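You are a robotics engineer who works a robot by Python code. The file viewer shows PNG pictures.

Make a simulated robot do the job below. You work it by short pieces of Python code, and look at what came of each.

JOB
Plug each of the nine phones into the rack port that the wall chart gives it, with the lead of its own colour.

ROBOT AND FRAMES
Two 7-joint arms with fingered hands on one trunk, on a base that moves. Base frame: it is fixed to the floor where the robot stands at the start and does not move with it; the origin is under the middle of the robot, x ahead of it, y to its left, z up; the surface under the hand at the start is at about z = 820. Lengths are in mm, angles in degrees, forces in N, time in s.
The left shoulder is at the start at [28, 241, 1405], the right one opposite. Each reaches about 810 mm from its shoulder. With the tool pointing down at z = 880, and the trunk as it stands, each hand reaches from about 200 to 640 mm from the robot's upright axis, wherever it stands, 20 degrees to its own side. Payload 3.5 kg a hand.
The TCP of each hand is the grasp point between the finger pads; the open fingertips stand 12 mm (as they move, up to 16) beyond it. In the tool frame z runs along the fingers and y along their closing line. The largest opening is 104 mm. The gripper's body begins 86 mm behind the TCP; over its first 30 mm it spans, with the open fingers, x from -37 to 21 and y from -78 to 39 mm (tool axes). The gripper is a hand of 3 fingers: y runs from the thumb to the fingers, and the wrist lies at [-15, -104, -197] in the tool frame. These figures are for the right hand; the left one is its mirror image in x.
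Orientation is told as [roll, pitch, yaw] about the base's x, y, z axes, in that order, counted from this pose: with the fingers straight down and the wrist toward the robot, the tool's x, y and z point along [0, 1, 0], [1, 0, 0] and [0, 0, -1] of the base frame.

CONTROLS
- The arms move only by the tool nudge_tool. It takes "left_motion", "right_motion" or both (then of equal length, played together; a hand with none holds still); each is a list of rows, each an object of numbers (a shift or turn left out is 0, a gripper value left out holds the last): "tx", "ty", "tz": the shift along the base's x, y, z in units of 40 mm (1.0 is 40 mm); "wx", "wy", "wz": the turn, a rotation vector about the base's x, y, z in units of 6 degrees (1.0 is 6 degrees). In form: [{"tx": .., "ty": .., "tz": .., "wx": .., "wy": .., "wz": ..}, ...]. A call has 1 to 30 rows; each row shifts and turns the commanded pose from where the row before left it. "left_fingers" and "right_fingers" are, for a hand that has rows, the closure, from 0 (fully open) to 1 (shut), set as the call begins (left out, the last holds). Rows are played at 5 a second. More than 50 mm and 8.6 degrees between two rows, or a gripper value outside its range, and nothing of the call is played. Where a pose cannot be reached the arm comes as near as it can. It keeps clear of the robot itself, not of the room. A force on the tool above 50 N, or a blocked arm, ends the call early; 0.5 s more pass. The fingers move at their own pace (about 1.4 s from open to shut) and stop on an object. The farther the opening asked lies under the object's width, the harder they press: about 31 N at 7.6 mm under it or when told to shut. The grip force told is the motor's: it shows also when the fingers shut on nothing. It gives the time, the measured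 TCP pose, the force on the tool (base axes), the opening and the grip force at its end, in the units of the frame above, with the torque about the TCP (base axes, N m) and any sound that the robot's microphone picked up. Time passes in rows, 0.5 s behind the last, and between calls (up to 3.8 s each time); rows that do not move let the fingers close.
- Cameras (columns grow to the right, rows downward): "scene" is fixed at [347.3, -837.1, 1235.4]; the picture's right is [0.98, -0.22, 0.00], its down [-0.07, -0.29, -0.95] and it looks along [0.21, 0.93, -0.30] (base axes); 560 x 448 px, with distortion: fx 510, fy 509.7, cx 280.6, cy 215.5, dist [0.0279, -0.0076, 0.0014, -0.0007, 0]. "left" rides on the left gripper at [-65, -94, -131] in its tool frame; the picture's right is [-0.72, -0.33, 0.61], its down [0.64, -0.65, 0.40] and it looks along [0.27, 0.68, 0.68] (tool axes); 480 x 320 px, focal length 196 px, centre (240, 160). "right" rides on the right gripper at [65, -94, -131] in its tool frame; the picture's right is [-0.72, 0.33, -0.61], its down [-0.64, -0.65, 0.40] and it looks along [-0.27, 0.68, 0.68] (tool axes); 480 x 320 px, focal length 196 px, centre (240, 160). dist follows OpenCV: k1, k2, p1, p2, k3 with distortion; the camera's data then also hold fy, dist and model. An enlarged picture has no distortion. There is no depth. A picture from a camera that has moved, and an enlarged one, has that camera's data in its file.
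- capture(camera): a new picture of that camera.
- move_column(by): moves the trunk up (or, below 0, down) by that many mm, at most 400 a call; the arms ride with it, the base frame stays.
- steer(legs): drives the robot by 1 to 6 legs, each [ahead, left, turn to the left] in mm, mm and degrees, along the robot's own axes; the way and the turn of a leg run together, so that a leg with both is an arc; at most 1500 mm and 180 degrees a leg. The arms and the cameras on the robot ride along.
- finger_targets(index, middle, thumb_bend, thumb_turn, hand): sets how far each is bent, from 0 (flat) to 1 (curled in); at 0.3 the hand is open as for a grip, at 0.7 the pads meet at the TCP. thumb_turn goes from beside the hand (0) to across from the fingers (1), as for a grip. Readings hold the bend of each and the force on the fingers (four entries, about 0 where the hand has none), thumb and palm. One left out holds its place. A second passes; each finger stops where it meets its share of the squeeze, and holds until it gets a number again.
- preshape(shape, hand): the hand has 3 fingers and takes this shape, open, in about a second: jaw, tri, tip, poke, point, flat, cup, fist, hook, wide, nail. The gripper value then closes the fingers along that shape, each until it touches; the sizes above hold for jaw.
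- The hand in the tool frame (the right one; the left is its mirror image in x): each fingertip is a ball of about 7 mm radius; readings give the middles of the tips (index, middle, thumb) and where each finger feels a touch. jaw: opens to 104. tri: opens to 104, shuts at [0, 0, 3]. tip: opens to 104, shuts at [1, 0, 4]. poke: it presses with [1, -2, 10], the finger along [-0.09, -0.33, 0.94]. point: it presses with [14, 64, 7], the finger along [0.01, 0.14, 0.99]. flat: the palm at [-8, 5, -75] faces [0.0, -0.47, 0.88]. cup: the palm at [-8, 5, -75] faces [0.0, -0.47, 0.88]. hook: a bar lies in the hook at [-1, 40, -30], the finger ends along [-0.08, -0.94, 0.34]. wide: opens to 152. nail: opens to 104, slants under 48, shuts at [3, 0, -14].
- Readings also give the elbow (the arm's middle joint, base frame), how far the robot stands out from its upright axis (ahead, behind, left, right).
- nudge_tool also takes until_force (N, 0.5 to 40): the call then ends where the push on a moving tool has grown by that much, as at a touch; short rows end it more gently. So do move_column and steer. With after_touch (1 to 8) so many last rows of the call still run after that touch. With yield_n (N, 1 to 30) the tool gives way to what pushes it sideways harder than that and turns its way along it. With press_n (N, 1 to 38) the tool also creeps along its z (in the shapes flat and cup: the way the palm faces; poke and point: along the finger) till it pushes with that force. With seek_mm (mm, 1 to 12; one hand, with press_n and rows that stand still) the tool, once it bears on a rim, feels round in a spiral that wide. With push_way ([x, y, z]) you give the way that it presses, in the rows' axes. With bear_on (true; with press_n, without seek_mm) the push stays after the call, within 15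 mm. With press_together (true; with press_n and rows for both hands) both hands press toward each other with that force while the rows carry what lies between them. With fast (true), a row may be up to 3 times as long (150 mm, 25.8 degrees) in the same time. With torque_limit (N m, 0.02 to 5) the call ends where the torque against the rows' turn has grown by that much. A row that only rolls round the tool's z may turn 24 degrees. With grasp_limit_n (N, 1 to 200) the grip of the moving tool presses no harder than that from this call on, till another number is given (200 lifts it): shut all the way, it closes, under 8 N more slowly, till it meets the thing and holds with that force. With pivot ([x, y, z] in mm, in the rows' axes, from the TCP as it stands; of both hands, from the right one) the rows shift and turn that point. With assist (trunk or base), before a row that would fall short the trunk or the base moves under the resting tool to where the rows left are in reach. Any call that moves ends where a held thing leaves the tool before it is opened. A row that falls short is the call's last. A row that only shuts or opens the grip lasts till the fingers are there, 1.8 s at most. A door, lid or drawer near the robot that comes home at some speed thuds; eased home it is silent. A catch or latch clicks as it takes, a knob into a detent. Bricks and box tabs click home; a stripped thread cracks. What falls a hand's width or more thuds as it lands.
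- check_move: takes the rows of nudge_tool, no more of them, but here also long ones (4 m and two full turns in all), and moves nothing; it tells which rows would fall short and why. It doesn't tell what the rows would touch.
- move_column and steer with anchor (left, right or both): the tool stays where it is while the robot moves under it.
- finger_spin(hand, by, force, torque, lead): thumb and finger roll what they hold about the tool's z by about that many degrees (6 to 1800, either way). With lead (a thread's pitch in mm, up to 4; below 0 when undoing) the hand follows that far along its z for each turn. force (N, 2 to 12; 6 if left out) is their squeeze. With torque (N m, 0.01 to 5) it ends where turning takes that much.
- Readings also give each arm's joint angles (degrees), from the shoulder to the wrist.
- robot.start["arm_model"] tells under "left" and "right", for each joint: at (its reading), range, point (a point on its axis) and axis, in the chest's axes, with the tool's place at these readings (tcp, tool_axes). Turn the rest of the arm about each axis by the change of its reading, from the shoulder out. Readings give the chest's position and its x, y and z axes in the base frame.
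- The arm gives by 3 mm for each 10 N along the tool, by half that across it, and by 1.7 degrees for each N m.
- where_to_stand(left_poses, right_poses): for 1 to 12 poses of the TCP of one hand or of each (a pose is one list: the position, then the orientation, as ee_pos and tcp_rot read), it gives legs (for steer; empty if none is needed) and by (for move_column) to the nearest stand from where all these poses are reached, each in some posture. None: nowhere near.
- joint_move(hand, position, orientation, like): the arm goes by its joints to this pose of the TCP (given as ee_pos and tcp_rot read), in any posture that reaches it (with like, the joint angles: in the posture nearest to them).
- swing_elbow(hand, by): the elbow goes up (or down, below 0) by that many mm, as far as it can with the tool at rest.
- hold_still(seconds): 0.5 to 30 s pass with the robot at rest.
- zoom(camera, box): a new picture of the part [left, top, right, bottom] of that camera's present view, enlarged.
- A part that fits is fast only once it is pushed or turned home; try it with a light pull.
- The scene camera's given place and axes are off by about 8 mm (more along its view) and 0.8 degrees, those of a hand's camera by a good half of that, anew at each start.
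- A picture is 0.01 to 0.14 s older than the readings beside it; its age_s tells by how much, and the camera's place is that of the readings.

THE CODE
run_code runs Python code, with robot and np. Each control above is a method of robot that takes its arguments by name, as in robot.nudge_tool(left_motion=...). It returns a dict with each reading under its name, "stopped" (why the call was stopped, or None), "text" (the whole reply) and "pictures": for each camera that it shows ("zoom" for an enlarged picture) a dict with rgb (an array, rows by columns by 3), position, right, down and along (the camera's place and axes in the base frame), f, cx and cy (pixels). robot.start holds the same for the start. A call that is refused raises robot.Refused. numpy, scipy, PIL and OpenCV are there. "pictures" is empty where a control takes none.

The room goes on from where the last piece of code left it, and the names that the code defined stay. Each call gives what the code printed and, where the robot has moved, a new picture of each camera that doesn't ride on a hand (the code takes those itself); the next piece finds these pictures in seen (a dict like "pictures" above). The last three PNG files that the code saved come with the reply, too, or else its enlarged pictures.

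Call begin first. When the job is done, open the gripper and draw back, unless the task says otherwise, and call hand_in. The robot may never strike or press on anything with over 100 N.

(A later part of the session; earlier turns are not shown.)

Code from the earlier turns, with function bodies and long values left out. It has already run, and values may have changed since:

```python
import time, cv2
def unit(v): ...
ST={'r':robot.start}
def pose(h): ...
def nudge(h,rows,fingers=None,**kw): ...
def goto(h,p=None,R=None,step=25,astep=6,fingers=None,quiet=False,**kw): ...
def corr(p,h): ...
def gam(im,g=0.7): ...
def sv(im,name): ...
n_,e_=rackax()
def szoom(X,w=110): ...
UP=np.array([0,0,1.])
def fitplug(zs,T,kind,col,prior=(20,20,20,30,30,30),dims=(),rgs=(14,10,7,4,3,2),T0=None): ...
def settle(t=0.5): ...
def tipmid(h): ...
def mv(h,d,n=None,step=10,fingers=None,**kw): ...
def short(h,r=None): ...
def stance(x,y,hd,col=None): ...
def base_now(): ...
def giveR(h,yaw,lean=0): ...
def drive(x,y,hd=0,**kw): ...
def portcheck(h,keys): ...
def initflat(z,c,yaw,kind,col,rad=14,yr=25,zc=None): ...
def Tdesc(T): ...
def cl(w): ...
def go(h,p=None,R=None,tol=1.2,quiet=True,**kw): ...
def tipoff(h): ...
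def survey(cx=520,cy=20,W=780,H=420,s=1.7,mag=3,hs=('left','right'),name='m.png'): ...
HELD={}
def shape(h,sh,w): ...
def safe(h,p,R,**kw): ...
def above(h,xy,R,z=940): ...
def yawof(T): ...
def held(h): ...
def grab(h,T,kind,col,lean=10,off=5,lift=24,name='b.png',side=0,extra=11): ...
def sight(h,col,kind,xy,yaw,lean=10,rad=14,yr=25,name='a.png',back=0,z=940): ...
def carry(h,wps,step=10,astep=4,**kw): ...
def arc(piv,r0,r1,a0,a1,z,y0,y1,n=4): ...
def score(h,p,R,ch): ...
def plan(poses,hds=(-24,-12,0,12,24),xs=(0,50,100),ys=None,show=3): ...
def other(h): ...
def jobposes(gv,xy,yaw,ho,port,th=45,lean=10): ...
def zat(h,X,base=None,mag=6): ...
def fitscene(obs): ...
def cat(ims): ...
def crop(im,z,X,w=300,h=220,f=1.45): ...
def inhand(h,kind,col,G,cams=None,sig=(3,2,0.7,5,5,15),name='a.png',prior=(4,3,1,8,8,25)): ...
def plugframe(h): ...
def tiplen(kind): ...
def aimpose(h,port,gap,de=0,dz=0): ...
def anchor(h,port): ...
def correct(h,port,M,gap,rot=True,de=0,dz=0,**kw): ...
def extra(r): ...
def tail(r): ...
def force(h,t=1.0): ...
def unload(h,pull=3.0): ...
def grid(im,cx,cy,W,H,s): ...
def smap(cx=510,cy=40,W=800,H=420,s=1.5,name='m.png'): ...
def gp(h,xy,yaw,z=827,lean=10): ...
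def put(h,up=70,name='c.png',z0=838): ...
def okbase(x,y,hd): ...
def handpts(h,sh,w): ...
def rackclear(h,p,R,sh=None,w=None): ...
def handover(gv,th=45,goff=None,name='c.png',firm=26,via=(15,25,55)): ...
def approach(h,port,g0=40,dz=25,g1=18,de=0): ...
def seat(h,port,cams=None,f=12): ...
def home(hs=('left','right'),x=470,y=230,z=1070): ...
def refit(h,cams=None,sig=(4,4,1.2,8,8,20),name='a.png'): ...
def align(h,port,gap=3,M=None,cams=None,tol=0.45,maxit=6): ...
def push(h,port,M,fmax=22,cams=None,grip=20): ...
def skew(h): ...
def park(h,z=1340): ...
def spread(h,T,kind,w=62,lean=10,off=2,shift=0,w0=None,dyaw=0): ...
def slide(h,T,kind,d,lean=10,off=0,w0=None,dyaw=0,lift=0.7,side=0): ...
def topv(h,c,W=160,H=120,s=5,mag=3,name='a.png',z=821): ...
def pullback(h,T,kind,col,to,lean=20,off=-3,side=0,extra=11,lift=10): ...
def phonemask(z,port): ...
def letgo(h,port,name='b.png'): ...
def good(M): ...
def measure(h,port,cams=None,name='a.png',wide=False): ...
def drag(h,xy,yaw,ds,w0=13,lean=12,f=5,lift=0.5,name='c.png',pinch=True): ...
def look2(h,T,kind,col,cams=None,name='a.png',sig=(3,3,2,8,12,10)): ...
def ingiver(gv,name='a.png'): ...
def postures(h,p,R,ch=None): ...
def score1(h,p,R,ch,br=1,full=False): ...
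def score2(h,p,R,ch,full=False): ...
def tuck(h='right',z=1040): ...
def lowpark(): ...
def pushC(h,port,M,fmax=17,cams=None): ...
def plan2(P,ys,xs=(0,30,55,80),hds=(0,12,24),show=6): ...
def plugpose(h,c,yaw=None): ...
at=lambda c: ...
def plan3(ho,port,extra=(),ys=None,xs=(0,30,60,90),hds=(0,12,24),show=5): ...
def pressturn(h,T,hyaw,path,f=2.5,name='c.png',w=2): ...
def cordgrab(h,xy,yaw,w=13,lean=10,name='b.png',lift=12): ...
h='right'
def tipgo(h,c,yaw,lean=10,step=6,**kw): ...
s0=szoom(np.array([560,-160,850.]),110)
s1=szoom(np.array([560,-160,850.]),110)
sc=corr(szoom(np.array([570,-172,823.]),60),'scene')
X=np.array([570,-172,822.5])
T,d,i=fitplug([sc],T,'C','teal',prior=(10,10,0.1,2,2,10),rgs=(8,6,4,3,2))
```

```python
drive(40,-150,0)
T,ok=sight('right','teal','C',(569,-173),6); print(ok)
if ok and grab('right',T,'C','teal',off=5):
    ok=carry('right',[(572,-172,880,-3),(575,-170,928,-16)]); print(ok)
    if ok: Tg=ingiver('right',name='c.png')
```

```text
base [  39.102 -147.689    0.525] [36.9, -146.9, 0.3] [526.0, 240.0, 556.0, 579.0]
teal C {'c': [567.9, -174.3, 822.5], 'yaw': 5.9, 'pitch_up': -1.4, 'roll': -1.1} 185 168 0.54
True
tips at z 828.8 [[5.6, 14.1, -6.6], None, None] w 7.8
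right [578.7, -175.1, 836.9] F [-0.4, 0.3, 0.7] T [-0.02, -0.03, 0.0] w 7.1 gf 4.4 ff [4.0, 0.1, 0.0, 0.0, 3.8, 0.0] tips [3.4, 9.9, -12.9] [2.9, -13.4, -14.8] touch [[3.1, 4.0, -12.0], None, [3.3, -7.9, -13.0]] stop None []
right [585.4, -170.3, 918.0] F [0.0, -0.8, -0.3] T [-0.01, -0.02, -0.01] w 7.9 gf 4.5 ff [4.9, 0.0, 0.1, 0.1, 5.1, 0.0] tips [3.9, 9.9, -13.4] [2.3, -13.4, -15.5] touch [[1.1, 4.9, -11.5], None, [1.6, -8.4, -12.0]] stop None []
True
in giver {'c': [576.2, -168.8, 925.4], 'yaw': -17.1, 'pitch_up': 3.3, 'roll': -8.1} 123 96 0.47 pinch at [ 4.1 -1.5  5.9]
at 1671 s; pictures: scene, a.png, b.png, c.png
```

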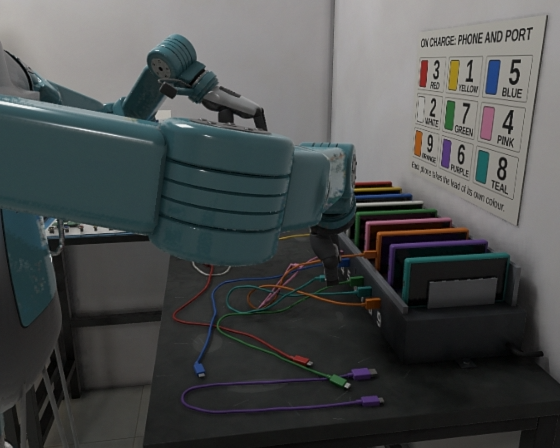

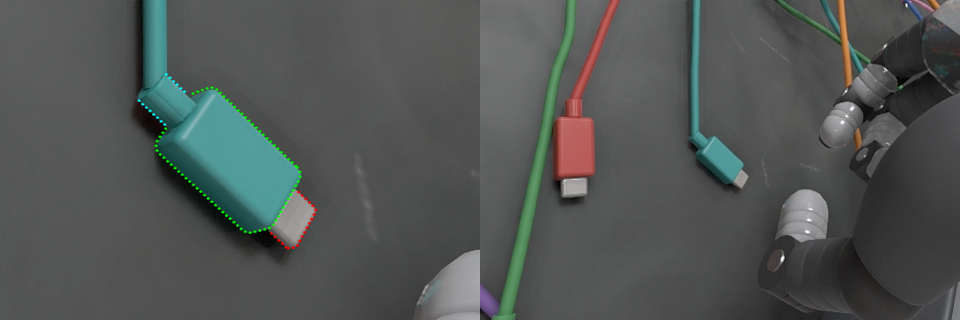

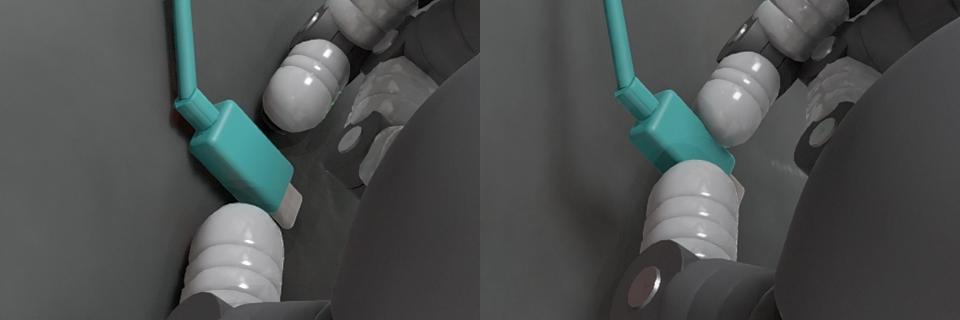

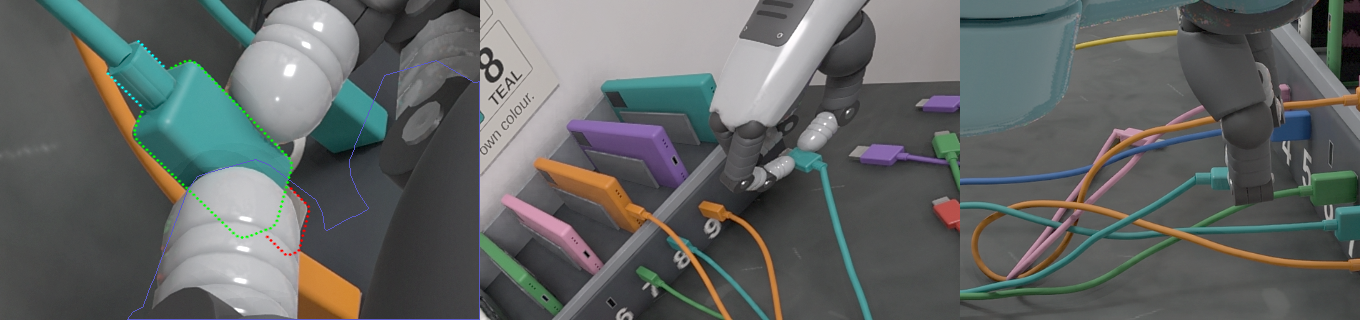

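```python
carry('right',[(572,-185,940,-28)]); handover('right',via=(5,25,55)); print(held('left'),skew('left'))
```

```text
right [579.6, -189.4, 931.2] F [0.0, 0.5, 0.0] T [0.0, -0.03, 0.0] w 7.9 gf 4.5 ff [5.1, 0.0, 0.1, 0.0, 5.0, 0.0] tips [3.9, 9.9, -13.4] [2.3, -13.4, -15.5] touch [[1.1, 3.7, -10.1], None, [2.8, -7.9, -12.5]] stop None []
in giver {'c': [570.5, -185.7, 938.7], 'yaw': -29.6, 'pitch_up': 2.0, 'roll': -4.6} 115 97 0.39 pinch at [ 4.5 -1.1  6. ]
approach error [-0.7  0.5  0.2] None
in receiver {'c': [568.9, -187.3, 938.8], 'yaw': -30.1, 'pitch_up': 6.4, 'roll': 1.1} 81 80 0.24 pinch at [-5.5  1.8  0.9] grip 8.5
True [-1.4 -1.8  0.7]
at 1691 s; pictures: scene, c.png
```

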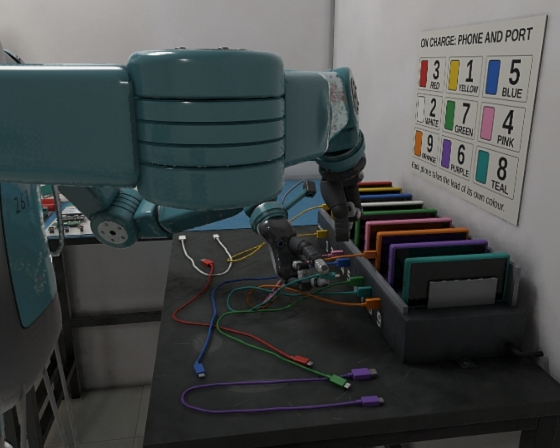

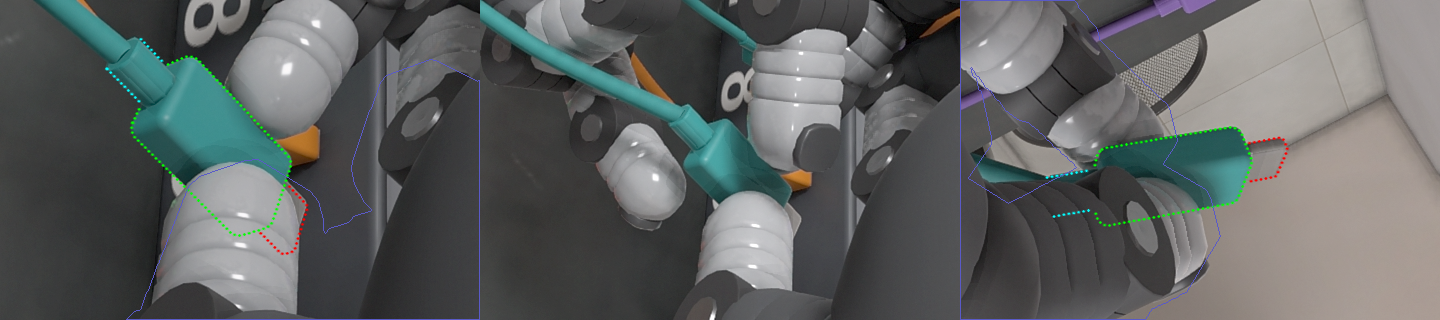

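```python
p=pose('right')[0]; goto('right',[p[0]-20,p[1]-60,1050],None,step=30,quiet=True); tuck()
st=plan2([pose('left'),aimpose('left','Cteal',55,de=-15),aimpose('left','Cteal',-6)],range(-515,-375,20),xs=(-30,0,25))
```

```text
tuck [ 482.2 -339.  1042.5] [ 480.921 -341.935 1040.   ] elbow rel [ 221. -437. 1030.] [572.0, 240.0, 358.0, 507.0]
(26, -30, -475, 0, [31, 26, 28]) (28, [252.0, -217.0, 993.0], [49.0, 5.0, -22.0, 75.0, -25.0, -85.0, 122.0])
(24, -30, -455, 0, [38, 24, 26]) (26, [255.0, -208.0, 995.0], [50.0, 3.0, -23.0, 74.0, -27.0, -86.0, 123.0])
(23, -30, -435, 0, [40, 23, 25]) (25, [265.0, -177.0, 1008.0], [53.0, 6.0, -33.0, 72.0, -20.0, -90.0, 130.0])
(22, 0, -455, 12, [23, 22, 26]) (26, [275.0, -147.0, 1064.0], [68.0, 6.0, -65.0, 65.0, 4.0, -87.0, 146.0])
(21, -30, -415, 0, [43, 21, 25]) (25, [268.0, -170.0, 1011.0], [54.0, 4.0, -35.0, 70.0, -21.0, -90.0, 132.0])
(20, 25, -435, 12, [41, 20, 23]) (23, [275.0, -155.0, 1018.0], [57.0, 1.0, -49.0, 73.0, -13.0, -92.0, 136.0])
at 1696 s; pictures: scene
```

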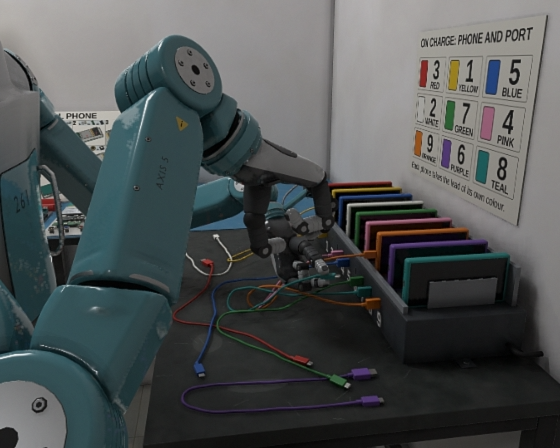

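```python
drive(-10,-290,2,anchor='left'); lowpark(); drive(-25,-430,4,anchor='left'); print(held('left'),ST['r']['right_elbow'],ST['r']['left_joint angles'])
approach('left','Cteal',g0=50,dz=5,g1=20); M,ok=align('left','Cteal'); print(ok,force('left',0.5))
```

```text
base [ -11.897 -294.944    0.734] [-12.0, -292.5, 0.5] [624.0, 240.0, 416.0, 507.0]
every row is in reach
right fingertips at the last pose, as now bent (base frame): [[601.0, -514.0, 991.0], [563.0, -533.0, 990.0], [577.0, -519.0, 958.0]]
[ 601.2 -518.5  966.1] [131.3, -660.8, 937.1]
base [ -23.785 -427.219    4.209] [-26.8, -423.9, 4.1] [663.0, 240.0, 451.0, 436.0]
True [137.4, -778.4, 936.8] [52.2, 26.1, -16.4, 52.6, 87.4, -87.5, 99.5]
clear 7.2 [63.9, 13.7, -61.4, 75.4, 1.7, -95.2, 147.6] True
{'gap': 19.9, 'right': -1.8, 'up': -0.1, 'yaw': -1.4, 'pitch': -0.7, 'roll': -3.5} 134 127 0.22 pinch [-4.5  2.2  1.1] [([-0.4, -1.6, -1.4], ['Cteal', 'Cpurple', 'Cpink'])]
{'gap': 6.0, 'right': 1.2, 'up': -0.4, 'yaw': -0.6, 'pitch': 0.3, 'roll': -0.0} 153 145 0.25 pinch [-5.9  2.1 -0.5] [([-0.1, -2.5, -1.0], ['Cteal', 'Cpurple', 'Cpink'])]
{'gap': 2.8, 'right': -0.7, 'up': -0.7, 'yaw': 0.0, 'pitch': -0.7, 'roll': -0.8} 131 119 0.26 pinch [-4.5  1.6  0.8] [([-1.1, -1.5, -1.3], ['Cteal', 'Cpurple'])]
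{'gap': 2.4, 'right': 0.5, 'up': 0.3, 'yaw': -1.2, 'pitch': 0.9, 'roll': -0.3} 122 114 0.26 pinch [-4.7  2.8 -0.1] [([-0.2, -2.1, -1.3], ['Cteal', 'Cpurple', 'Cpink'])]
{'gap': 3.5, 'right': -0.1, 'up': -0.5, 'yaw': 0.3, 'pitch': -0.8, 'roll': -0.3} 125 119 0.23 pinch [-3.9  2.7  0.7] [([-0.4, -2.0, -1.2], ['Cteal', 'Cpurple'])]
True [ 0.557 -0.548 -0.3  ]
at 1715 s; pictures: scene, a.png
```

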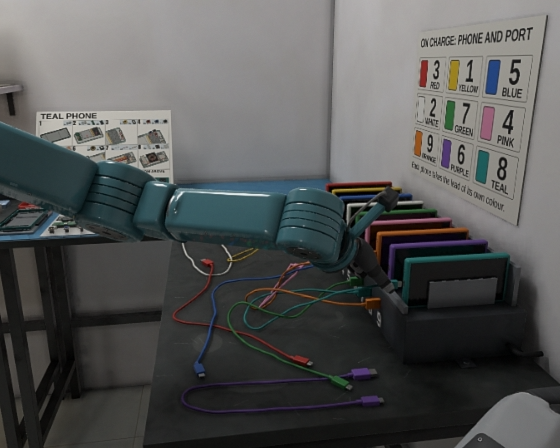

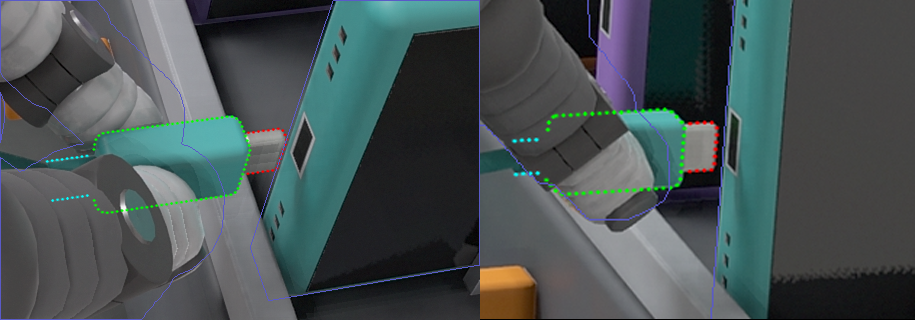

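```python
M,ok=pushC('left','Cteal',M); print(ok)
if ok and M['gap']<-5.9: letgo('left','Cteal'); home(('left',)); smap()
```

```text
{'gap': -0.8, 'right': 0.3, 'up': -0.5, 'yaw': -1.0, 'pitch': -2.0, 'roll': -0.5} 89 82 0.39 pinch [-2.7  1.5 -0.5] [([-0.8, -1.5, -0.7], ['Cteal', 'Cpurple'])]
{'gap': -4.5, 'right': 1.0, 'up': -1.9, 'yaw': -1.1, 'pitch': -1.9, 'roll': -0.6} 0 0 nan pinch [-7.9  5.6  2.9] [([-0.3, -2.4, 0.2], ['Cteal', 'Cpurple'])]
forces [[-2.2, 0.5, -0.4], [-0.5, 0.2, -0.4], [-0.6, 0.2, 0.7]] snap False
False
at 1721 s; pictures: scene, a.png
```

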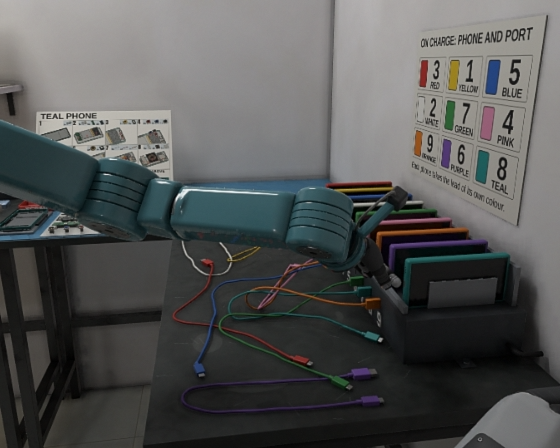

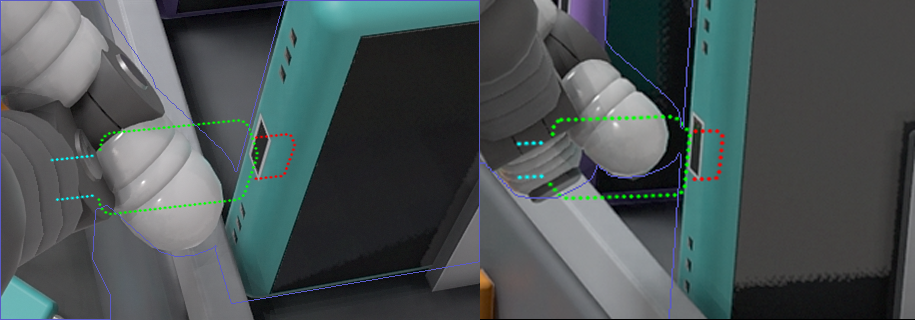

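```python
HELD.pop('left',None); R=pose('left')[1]; mv('left',-n_*15+[0,0,8],step=6); nudge('left',[{}]*5,cl(24),grasp_limit_n=8); mv('left',-R[:,2]*40+[0,0,25],step=12); short('left')
portcheck('left',['Cteal','Cpurple']); home(('left',)); smap(); sv(gam(szoom(np.array([620,-190,830.]),100)['rgb'],0.6),'a.png')
```

```text
left [615.0, -215.9, 993.2] F [-0.4, -0.3, -0.6] T [0.01, 0.02, 0.03] w 22.8 gf 0.0 ff [0.0, 0.0, 0.0, 0.1, 0.0, 0.1] tips [-0.7, 17.9, 3.4] [0.1, -20.5, 2.6] touch None stop None []
left {'Cteal': [4.8, 0.2], 'Cpurple': [3.6, -0.5]}
at 1730 s; pictures: scene, m.png, a.png
```

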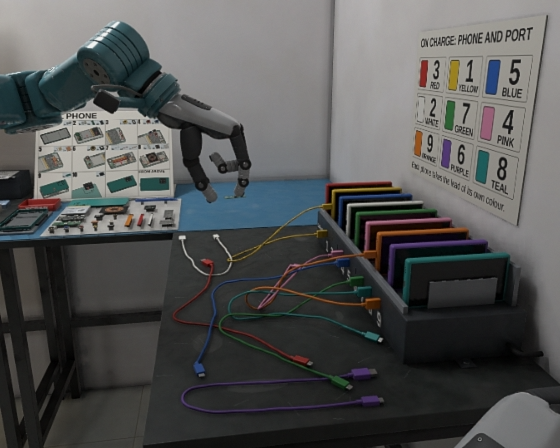

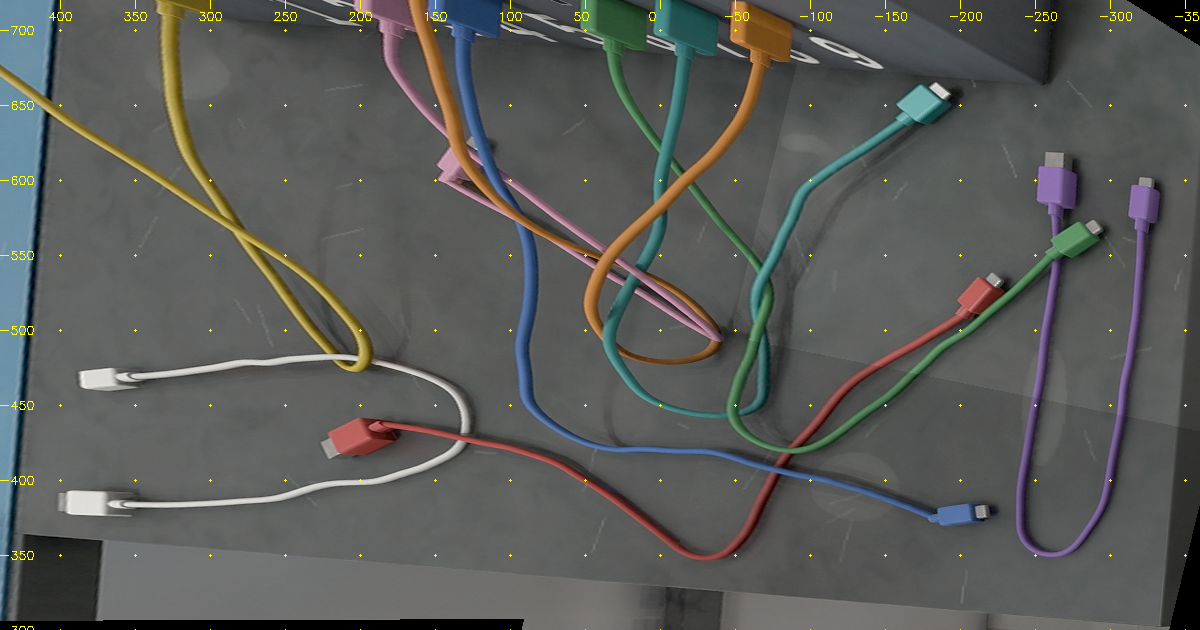

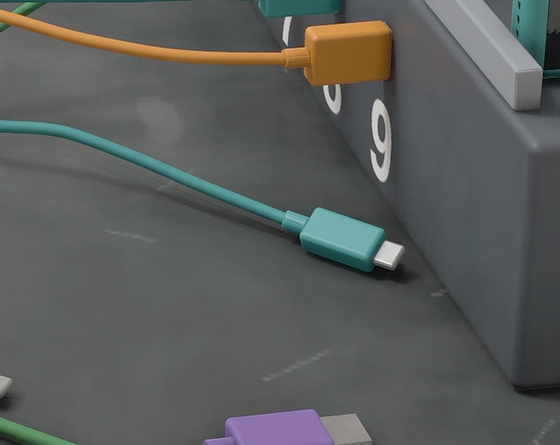

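```python
safe('left',np.array([560,-150,985.]),giveR('left',30,15),tol=None,step=30)
topv('left',(550,-110),W=260,H=270,s=3.6,mag=1.0,name='b.png'); zs=zat('left',np.array([480,-60,830.]),mag=2.5); sv(cat([gam(zs['rgb']),gam(szoom(np.array([490,-60,835.]),90)['rgb'],0.6)]),'a.png')
```

```text
at 1732 s; pictures: scene, b.png, a.png
```

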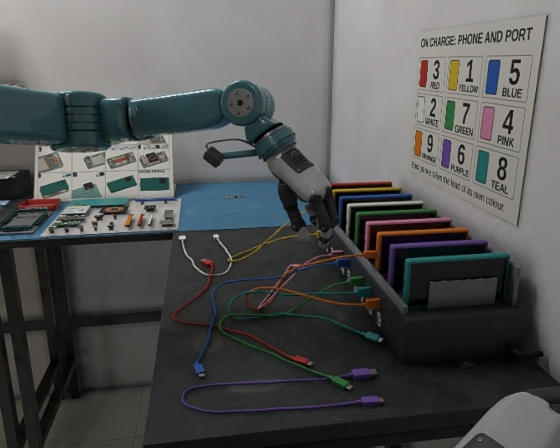

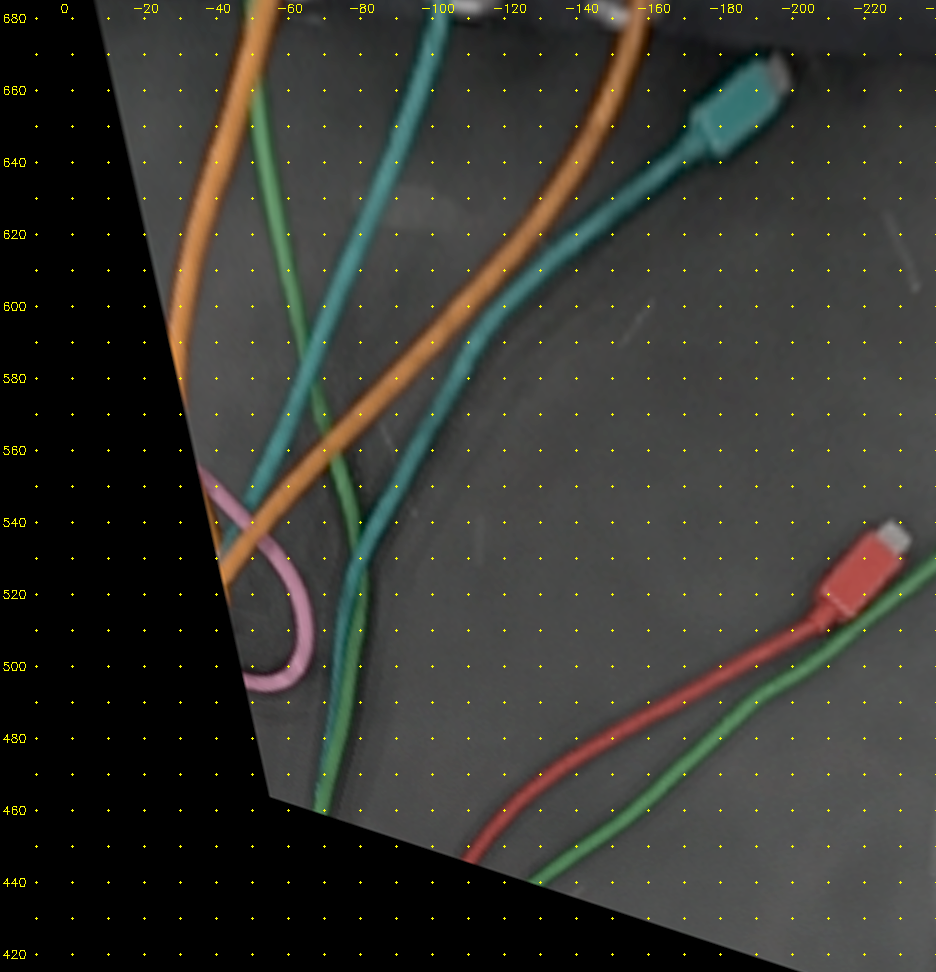

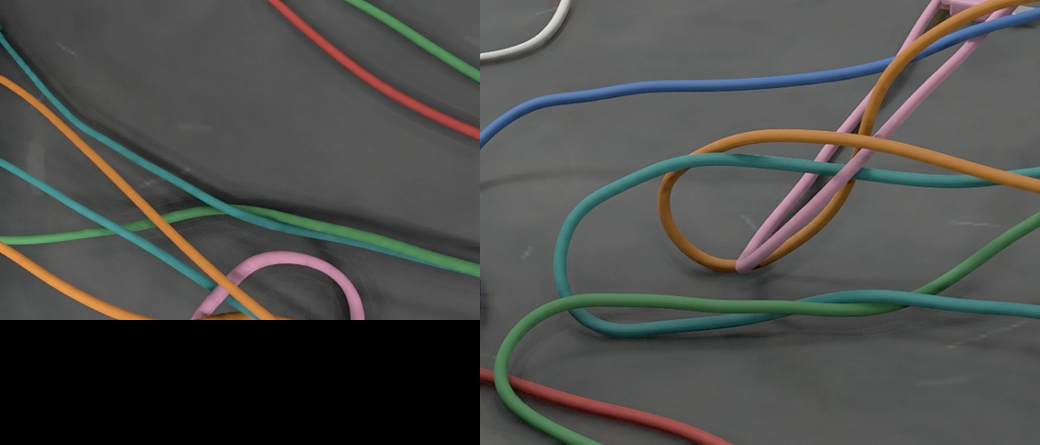

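```python
def rake(h,yaw,lean,start,hook,path,zpass=843,w=3,name='a.png'):
    R=giveR(h,yaw,lean); shape(h,'tip',w); at=lambda c:np.array(c,float)-R@tipoff(h)
    print('clear',rackclear(h,at((hook[0],hook[1],828)),R,'tip',w))
    safe(h,at((start[0],start[1],900)),R,tol=None,step=20); go(h,at((start[0],start[1],zpass)),R,step=12)
    r=goto(h,at((hook[0],hook[1],zpass)),R,step=5,until_force=3,quiet=True)
    r=mv(h,[0,0,826-zpass],n=12,until_force=2); print('down',tipmid(h)); mv(h,[0,0,0.3],n=1); z0=zat(h,tipmid(h),mag=3); c=np.array(hook,float)
    for q in path:
        d=np.array(q,float)-c; r=mv(h,[d[0],d[1],0],step=4,until_force=4); c=np.array(q,float)
        if r['stopped']: print(r['stopped']); break
    z1=zat(h,tipmid(h),mag=3); u=unit(d); mv(h,[-4*u[0],-4*u[1],1],n=1); mv(h,[-4*u[0],-4*u[1],30],step=8); sv(gam(np.hstack([z0['rgb'],z1['rgb']])),name)
rake('left',42,36,(606,-178),(637,-142),[(612,-168),(580,-182)])
mv('left',[-10,0,60],step=20); topv('left',(590,-180),W=200,H=170,s=4.5,mag=1.3,name='b.png')
```

```text
clear 7.3
down [ 638.425 -141.829  837.808]
at 1749 s; pictures: scene, a.png, b.png
```

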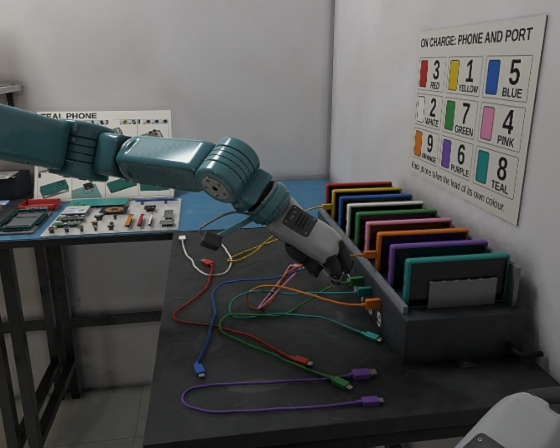

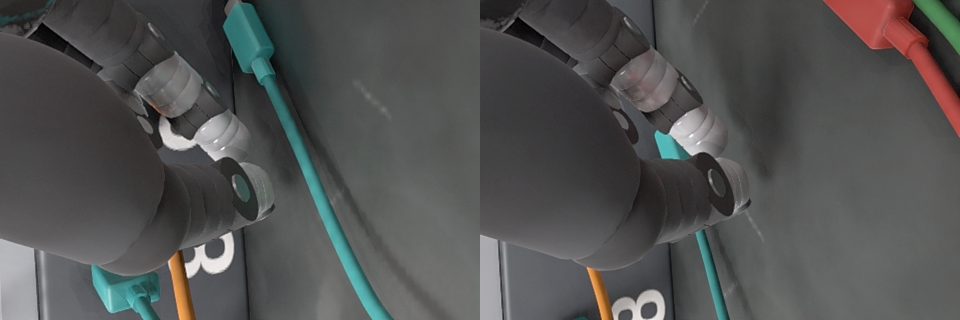

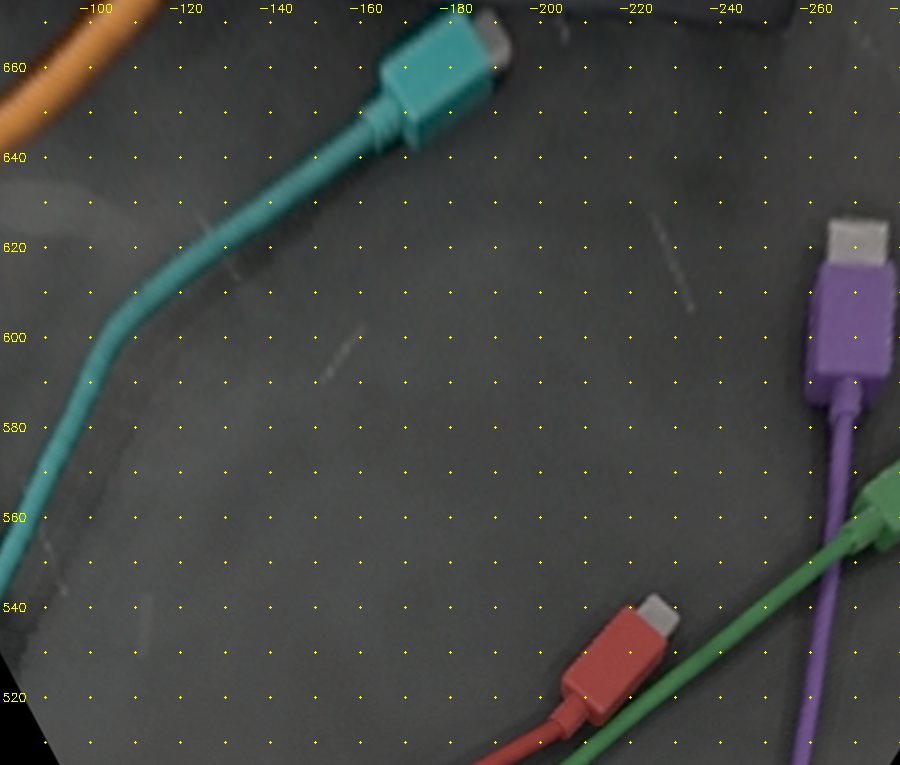

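```python
def touchdown(h,zmin=825,f=2.5):
    F0=np.array(settle(0.5)[h+'_wrist_force'])[2]
    for i in range(4):
        dz=zmin-tipmid(h)[2]
        if dz>-0.5: break
        r=mv(h,[0,0,dz],n=max(2,int(-dz/1.4)),until_force=f); F=np.array(settle(0.5)[h+'_wrist_force'])[2]-F0
        print('down',np.round(tipmid(h),1),round(F,1),ST['r'].get(h+'_touch'))
        if F>1.0 or tipmid(h)[2]<830.5: break
    return tipmid(h)[2]
def rake(h,yaw,lean,start,hook,path,zpass=843,w=3,name='a.png'):
    R=giveR(h,yaw,lean); shape(h,'tip',w); at=lambda c:np.array(c,float)-R@tipoff(h)
    print('clear',rackclear(h,at((hook[0],hook[1],828)),R,'tip',w))
    safe(h,at((start[0],start[1],900)),R,tol=None,step=20); go(h,at((start[0],start[1],zpass)),R,step=12)
    r=goto(h,at((hook[0],hook[1],zpass)),R,step=5,until_force=3,quiet=True)
    touchdown(h); mv(h,[0,0,0.3],n=1); z0=zat(h,tipmid(h),mag=3); c=np.array(hook,float)
    for q in path:
        d=np.array(q,float)-c; r=mv(h,[d[0],d[1],0],step=4,until_force=5); c=np.array(q,float)
        if r['stopped']: print(r['stopped']); break
    z1=zat(h,tipmid(h),mag=3); u=unit(d); mv(h,[-4*u[0],-4*u[1],1],n=1); mv(h,[-4*u[0],-4*u[1],30],step=8); sv(gam(np.hstack([z0['rgb'],z1['rgb']])),name)
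rake('left',42,32,(604,-172),(633,-133),[(608,-163),(578,-180)],zpass=848)
mv('left',[-10,0,60],step=20); topv('left',(590,-180),W=200,H=170,s=4.5,mag=1.3,name='b.png')
```

```text
clear 10.0
down [ 633.2 -134.8  844.2] -0.9 [None, [9.7, 23.2, -24.5], None]
down [ 632.7 -135.   843.8] -1.2 None
down [ 631.2 -135.1  843.9] -0.9 [None, [10.3, 23.8, -25.7], None]
down [ 631.5 -135.4  843. ] -0.7 [None, [11.6, 24.6, -23.7], None]
at 1770 s; pictures: scene, a.png, b.png
```

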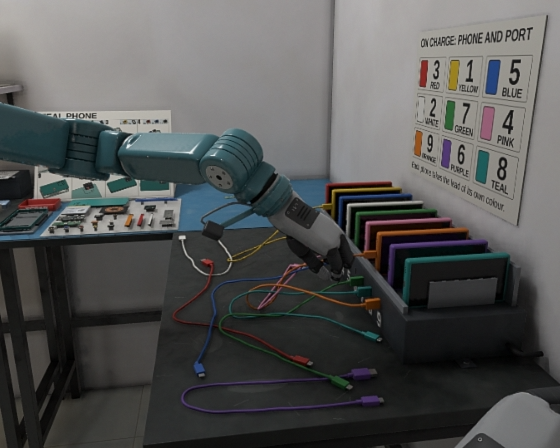

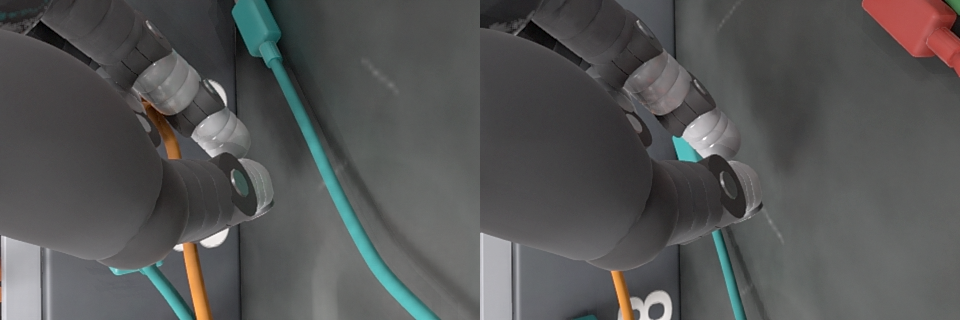

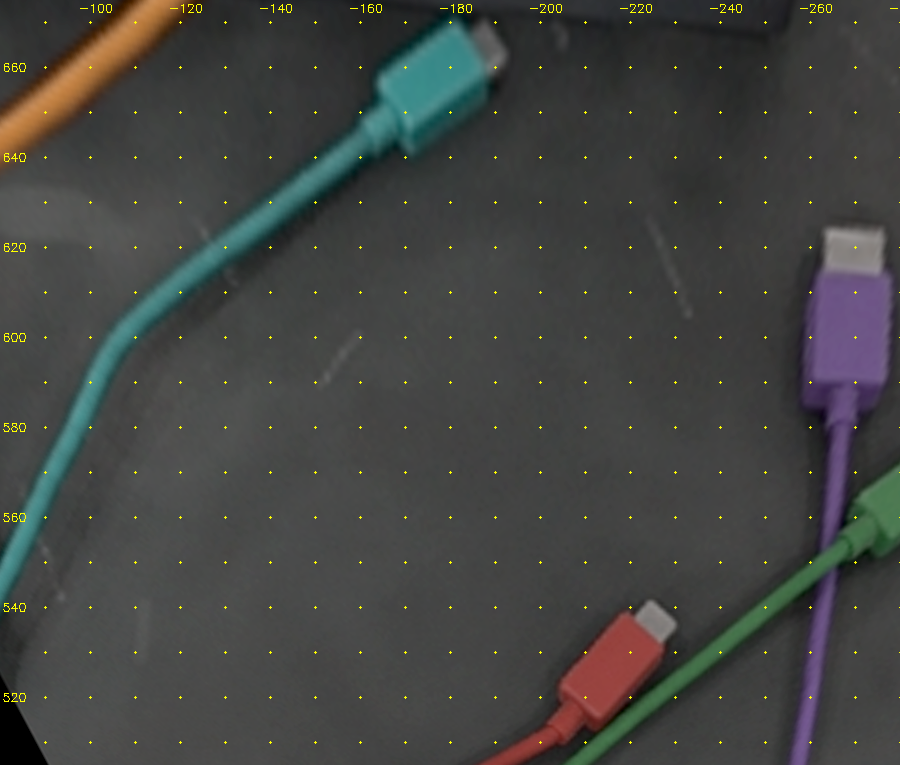

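```python
rake('left',35,25,(580,-150),(606,-100),[(585,-135),(548,-165)],zpass=852)
mv('left',[-10,0,60],step=20); topv('left',(590,-180),W=200,H=170,s=4.5,mag=1.3,name='b.png')
```

```text
clear 40.3
down [ 607.8 -100.6  830.4] 0.9 None
at 1791 s; pictures: scene, a.png, b.png
```

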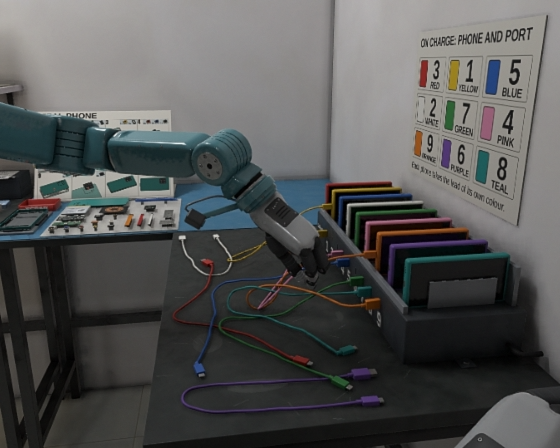

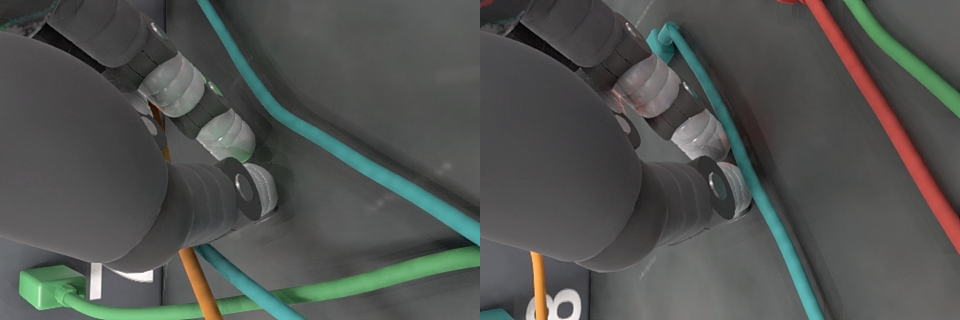

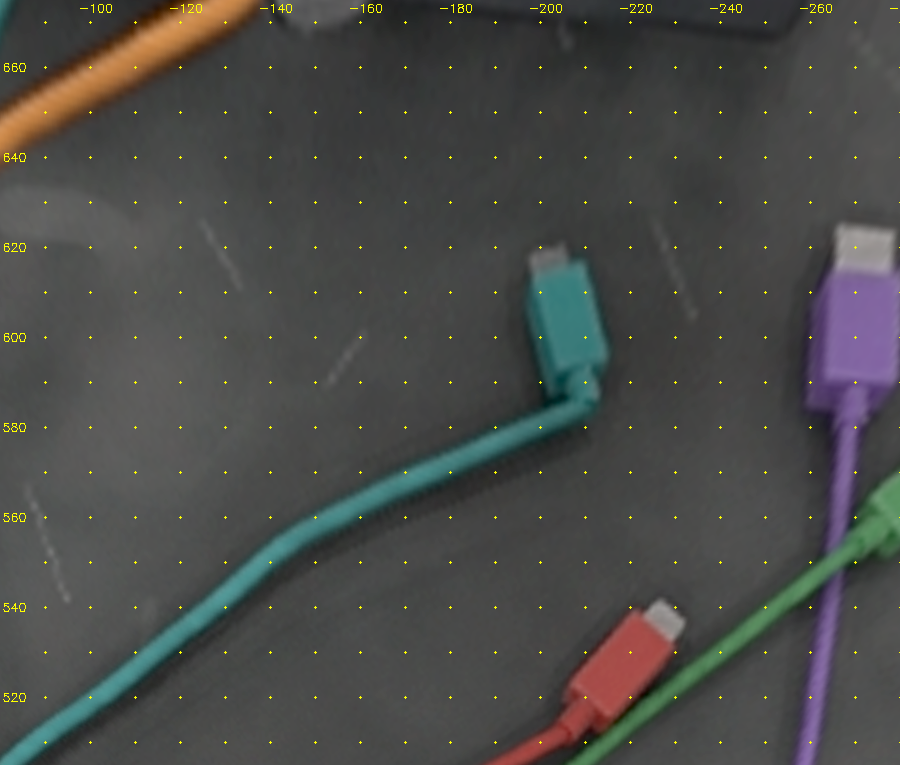

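```python
home(('left',)); drive(-10,-290,0); tuck(); drive(55,-150,0); home(('right',))
T,ok=sight('right','teal','C',(602,-205),14,back=15,z=990); print(ok)
T2,ok2=look2('right',T,'C','teal',name='b.png')
_,p,R=gp('right',T2[0][:2],yawof(T2)); print(rackclear('right',p,R,'nail',23),score('right',p,R,stance(*base_now())))
```

```text
base [  -8.5   -288.434   -0.224] [-12.7, -288.3, -0.3] [630.0, 240.0, 577.0, 436.0]
tuck [ 434.2 -487.3 1042.4] [ 430.716 -490.15  1040.   ] elbow rel [ 220. -431. 1035.] [514.0, 240.0, 577.0, 508.0]
base [  52.001 -148.875   -0.303] [48.2, -147.3, -0.2] [514.0, 240.0, 578.0, 507.0]
teal C {'c': [596.3, -204.9, 822.5], 'yaw': 15.3, 'pitch_up': -1.1, 'roll': -0.7} 173 165 0.33
True
{'c': [595.8, -206.0, 824.1], 'yaw': 15.5, 'pitch_up': -1.4, 'roll': -4.3} 270 213 0.51
9.0 40.08935816248896
at 1806 s; pictures: scene, a.png, b.png
```

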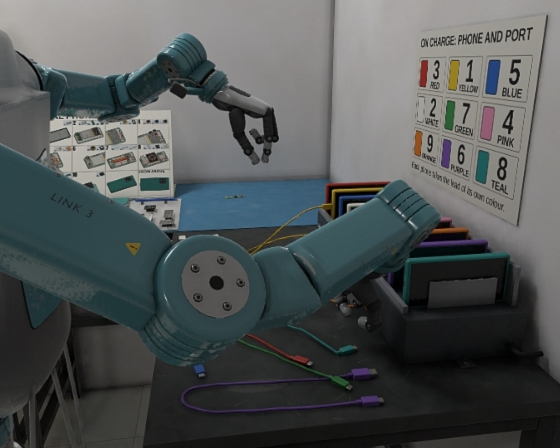

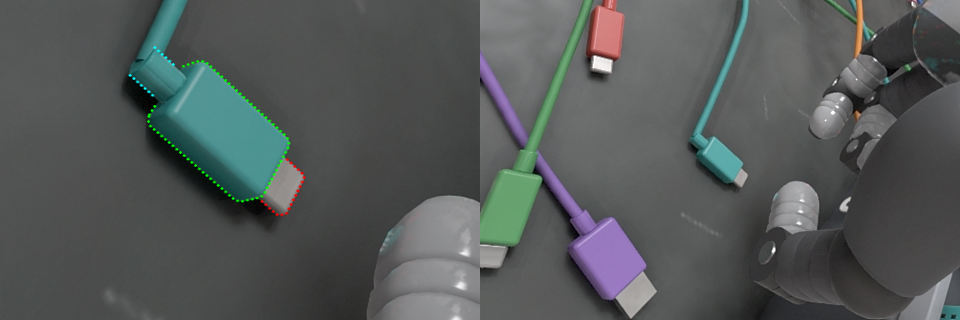

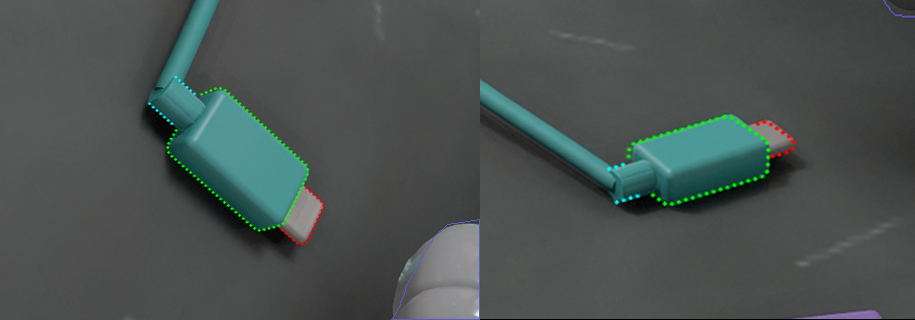

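```python
def pushC(h,port,M,fmax=17,cams=None):
    log=[]; r=mv(h,n_*(M['gap']+3.0),step=1); snap='snap' in tail(r); F=force(h,0.5); M=measure(h,port,cams,wide=True); log.append(np.round(F,1).tolist()); g=8
    if M['gap']>-0.3 and F[0]<-2.5: print('not entering',log); return M,False
    for i in range(10):
        if snap: break
        de=float(np.clip(F[1]*0.15-M['yaw']*0.08,-0.5,0.5)); dz=float(np.clip(F[2]*0.1,-0.3,0.3)); kw={}
        if F[0]<-7.5 and g<11: g=11; kw=dict(fingers=1.0,grasp_limit_n=g)
        r=mv(h,n_*(2.2 if F[0]>-7 else 1.6)+e_*de+UP*dz,n=3,**kw); t=tail(r); F=force(h,0.5); t+=tail(ST['r']); snap|='snap' in t; log.append(np.round(F,1).tolist()+[skew(h).tolist()]+([t] if t else []))
        if not snap: M=measure(h,port,cams,wide=True)
        if F[0]<-fmax or not held(h) or abs(M['yaw'])>12 or abs(M['pitch'])>12: break
    print('forces',log,'snap',snap)
    if snap: M=seat(h,port,cams,8)
    return M,snap
if grab('right',T,'C','teal',off=5):
    ok=carry('right',[(590,-200,880,0),(572,-190,940,-28)]); print(ok)
    if ok: handover('right',via=(5,25,55),goff=5.5); print(held('left'),skew('left'))
```

```text
tips at z 828.1 [[5.8, 13.8, -6.7], None, None] w 8.9
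right [603.1, -203.7, 837.0] F [0.0, 1.0, -0.2] T [0.01, 0.01, -0.02] w 8.8 gf 3.2 ff [2.9, 0.0, 0.0, 0.0, 2.8, 0.0] tips [3.1, 10.4, -14.4] [2.9, -13.9, -15.4] touch [[3.4, 4.6, -12.2], None, [3.4, -7.2, -14.6]] stop None []
right [582.2, -194.8, 929.2] F [-0.2, 0.0, -0.6] T [0.0, -0.03, 0.0] w 8.8 gf 2.6 ff [2.7, 0.0, 0.0, 0.0, 2.7, 0.0] tips [3.1, 10.4, -14.4] [2.9, -13.9, -15.4] touch [[3.0, 4.6, -13.5], None, [2.7, -7.0, -13.6]] stop None []
True
in giver {'c': [574.1, -191.6, 938.9], 'yaw': -28.9, 'pitch_up': 0.1, 'roll': -3.7} 111 77 0.67 pinch at [ 3.2 -1.   4.5]
approach error [-1.8 -0.3  1.2] None
in receiver {'c': [573.1, -193.8, 940.6], 'yaw': -26.9, 'pitch_up': 4.5, 'roll': 1.0} 105 97 0.22 pinch at [-9.   1.3  1.3] grip 10.5
True [-2.7 -1.4  0.7]
at 1836 s; pictures: scene, b.png, c.png
```

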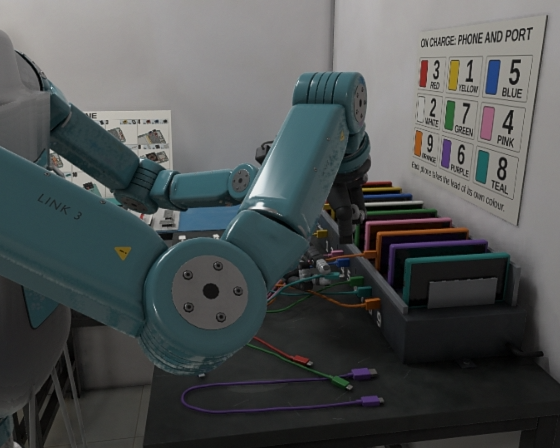

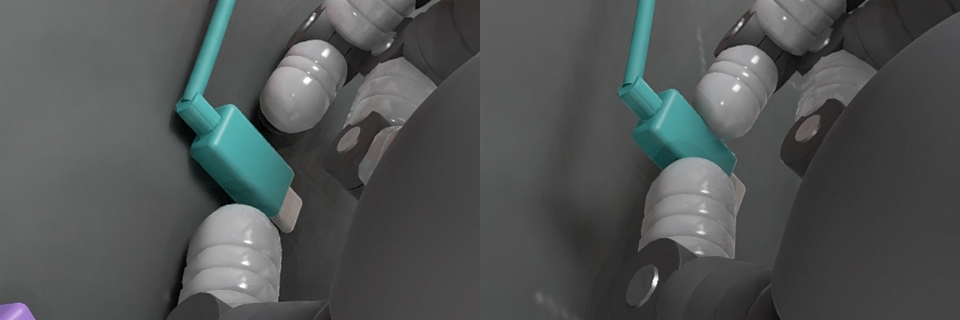

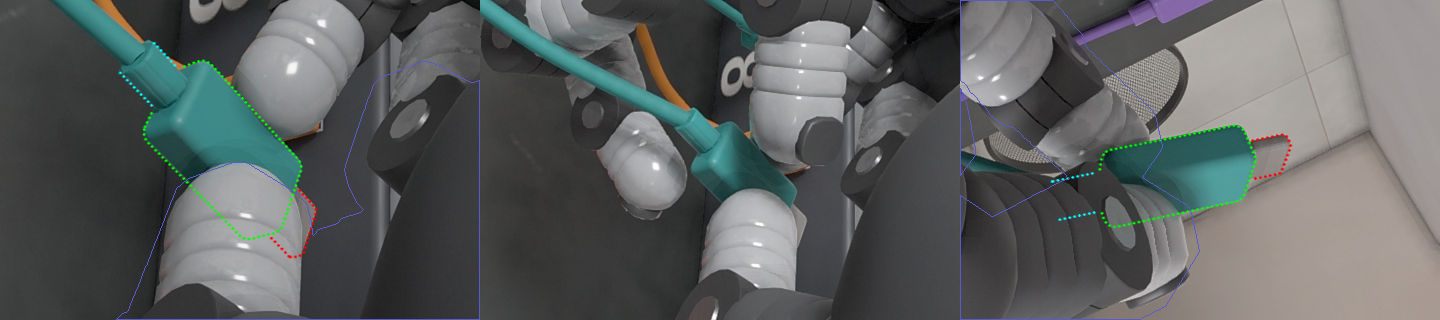

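```python
p=pose('right')[0]; goto('right',[p[0]-20,p[1]-60,1050],None,step=30,quiet=True); tuck()
drive(-10,-290,2,anchor='left'); lowpark(); drive(-25,-430,4,anchor='left'); print(held('left'),skew('left'))
approach('left','Cteal',g0=50,dz=5,g1=20); M,ok=align('left','Cteal'); print(ok,force('left',0.5),skew('left'))
```

```text
tuck [ 491.5 -352.9 1039.6] [ 492.322 -351.728 1040.   ] elbow rel [ 215. -425. 1018.] [556.0, 240.0, 433.0, 495.0]
base [ -10.982 -289.836    1.667] [-12.0, -289.7, 1.5] [627.0, 240.0, 464.0, 494.0]
every row is in reach
right fingertips at the last pose, as now bent (base frame): [[604.0, -498.0, 989.0], [566.0, -518.0, 988.0], [580.0, -504.0, 956.0]]
[ 605.  -503.3  962. ] [127.4, -646.5, 932.3]
base [ -22.807 -431.806    3.785] [-28.1, -434.4, 3.7] [660.0, 240.0, 475.0, 425.0]
True [-2.7 -1.4  0.7]
clear 10.8 [72.8, 18.5, -76.4, 77.0, 15.6, -94.9, 156.0] True
{'gap': 21.0, 'right': -0.2, 'up': -1.1, 'yaw': -3.5, 'pitch': 1.2, 'roll': -0.9} 160 117 0.4 pinch [-7.8  0.1  0. ] [([-0.2, -2.7, 0.3], ['Cteal', 'Cpurple', 'Cpink'])]
{'gap': 5.8, 'right': -0.1, 'up': -0.1, 'yaw': 0.0, 'pitch': -0.2, 'roll': 0.6} 166 137 0.37 pinch [-7.5  1.1 -0.2] [([-1.1, -2.4, 0.3], ['Cteal', 'Cpurple', 'Cpink'])]
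{'gap': 2.8, 'right': 0.6, 'up': -0.0, 'yaw': -0.1, 'pitch': -0.5, 'roll': 0.9} 155 148 0.22 pinch [-8.6  2.5 -0.5] [([-0.7, -3.7, -0.9], ['Cteal', 'Cpurple'])]
{'gap': 2.6, 'right': 0.6, 'up': 0.0, 'yaw': -0.5, 'pitch': 0.2, 'roll': 0.9} 152 123 0.3 pinch [-8.7  2.9 -0.2] [([-0.8, -3.6, -0.9], ['Cteal', 'Cpurple'])]
{'gap': 2.4, 'right': -0.6, 'up': -0.2, 'yaw': -0.6, 'pitch': 0.7, 'roll': 0.5} 161 125 0.28 pinch [-9.2  1.7  0.4] [([-0.3, -3.4, -0.1], ['Cteal', 'Cpurple'])]
{'gap': 3.4, 'right': -0.8, 'up': -0.0, 'yaw': -0.2, 'pitch': 0.0, 'roll': 0.8} 173 131 0.3 pinch [-9.2  2.3 -0.5] [([0.3, -3.5, -0.4], ['Cteal', 'Cpurple'])]
{'gap': 3.7, 'right': 0.1, 'up': 0.8, 'yaw': -0.1, 'pitch': -0.3, 'roll': 0.6} 158 126 0.24 pinch [-8.7  1.6  1.5] [([0.1, -3.0, 0.3], ['Cteal', 'Cpurple'])]
False [0.049 0.598 0.5  ] [-2.7 -1.4  0.7]
at 1860 s; pictures: scene, a.png
```

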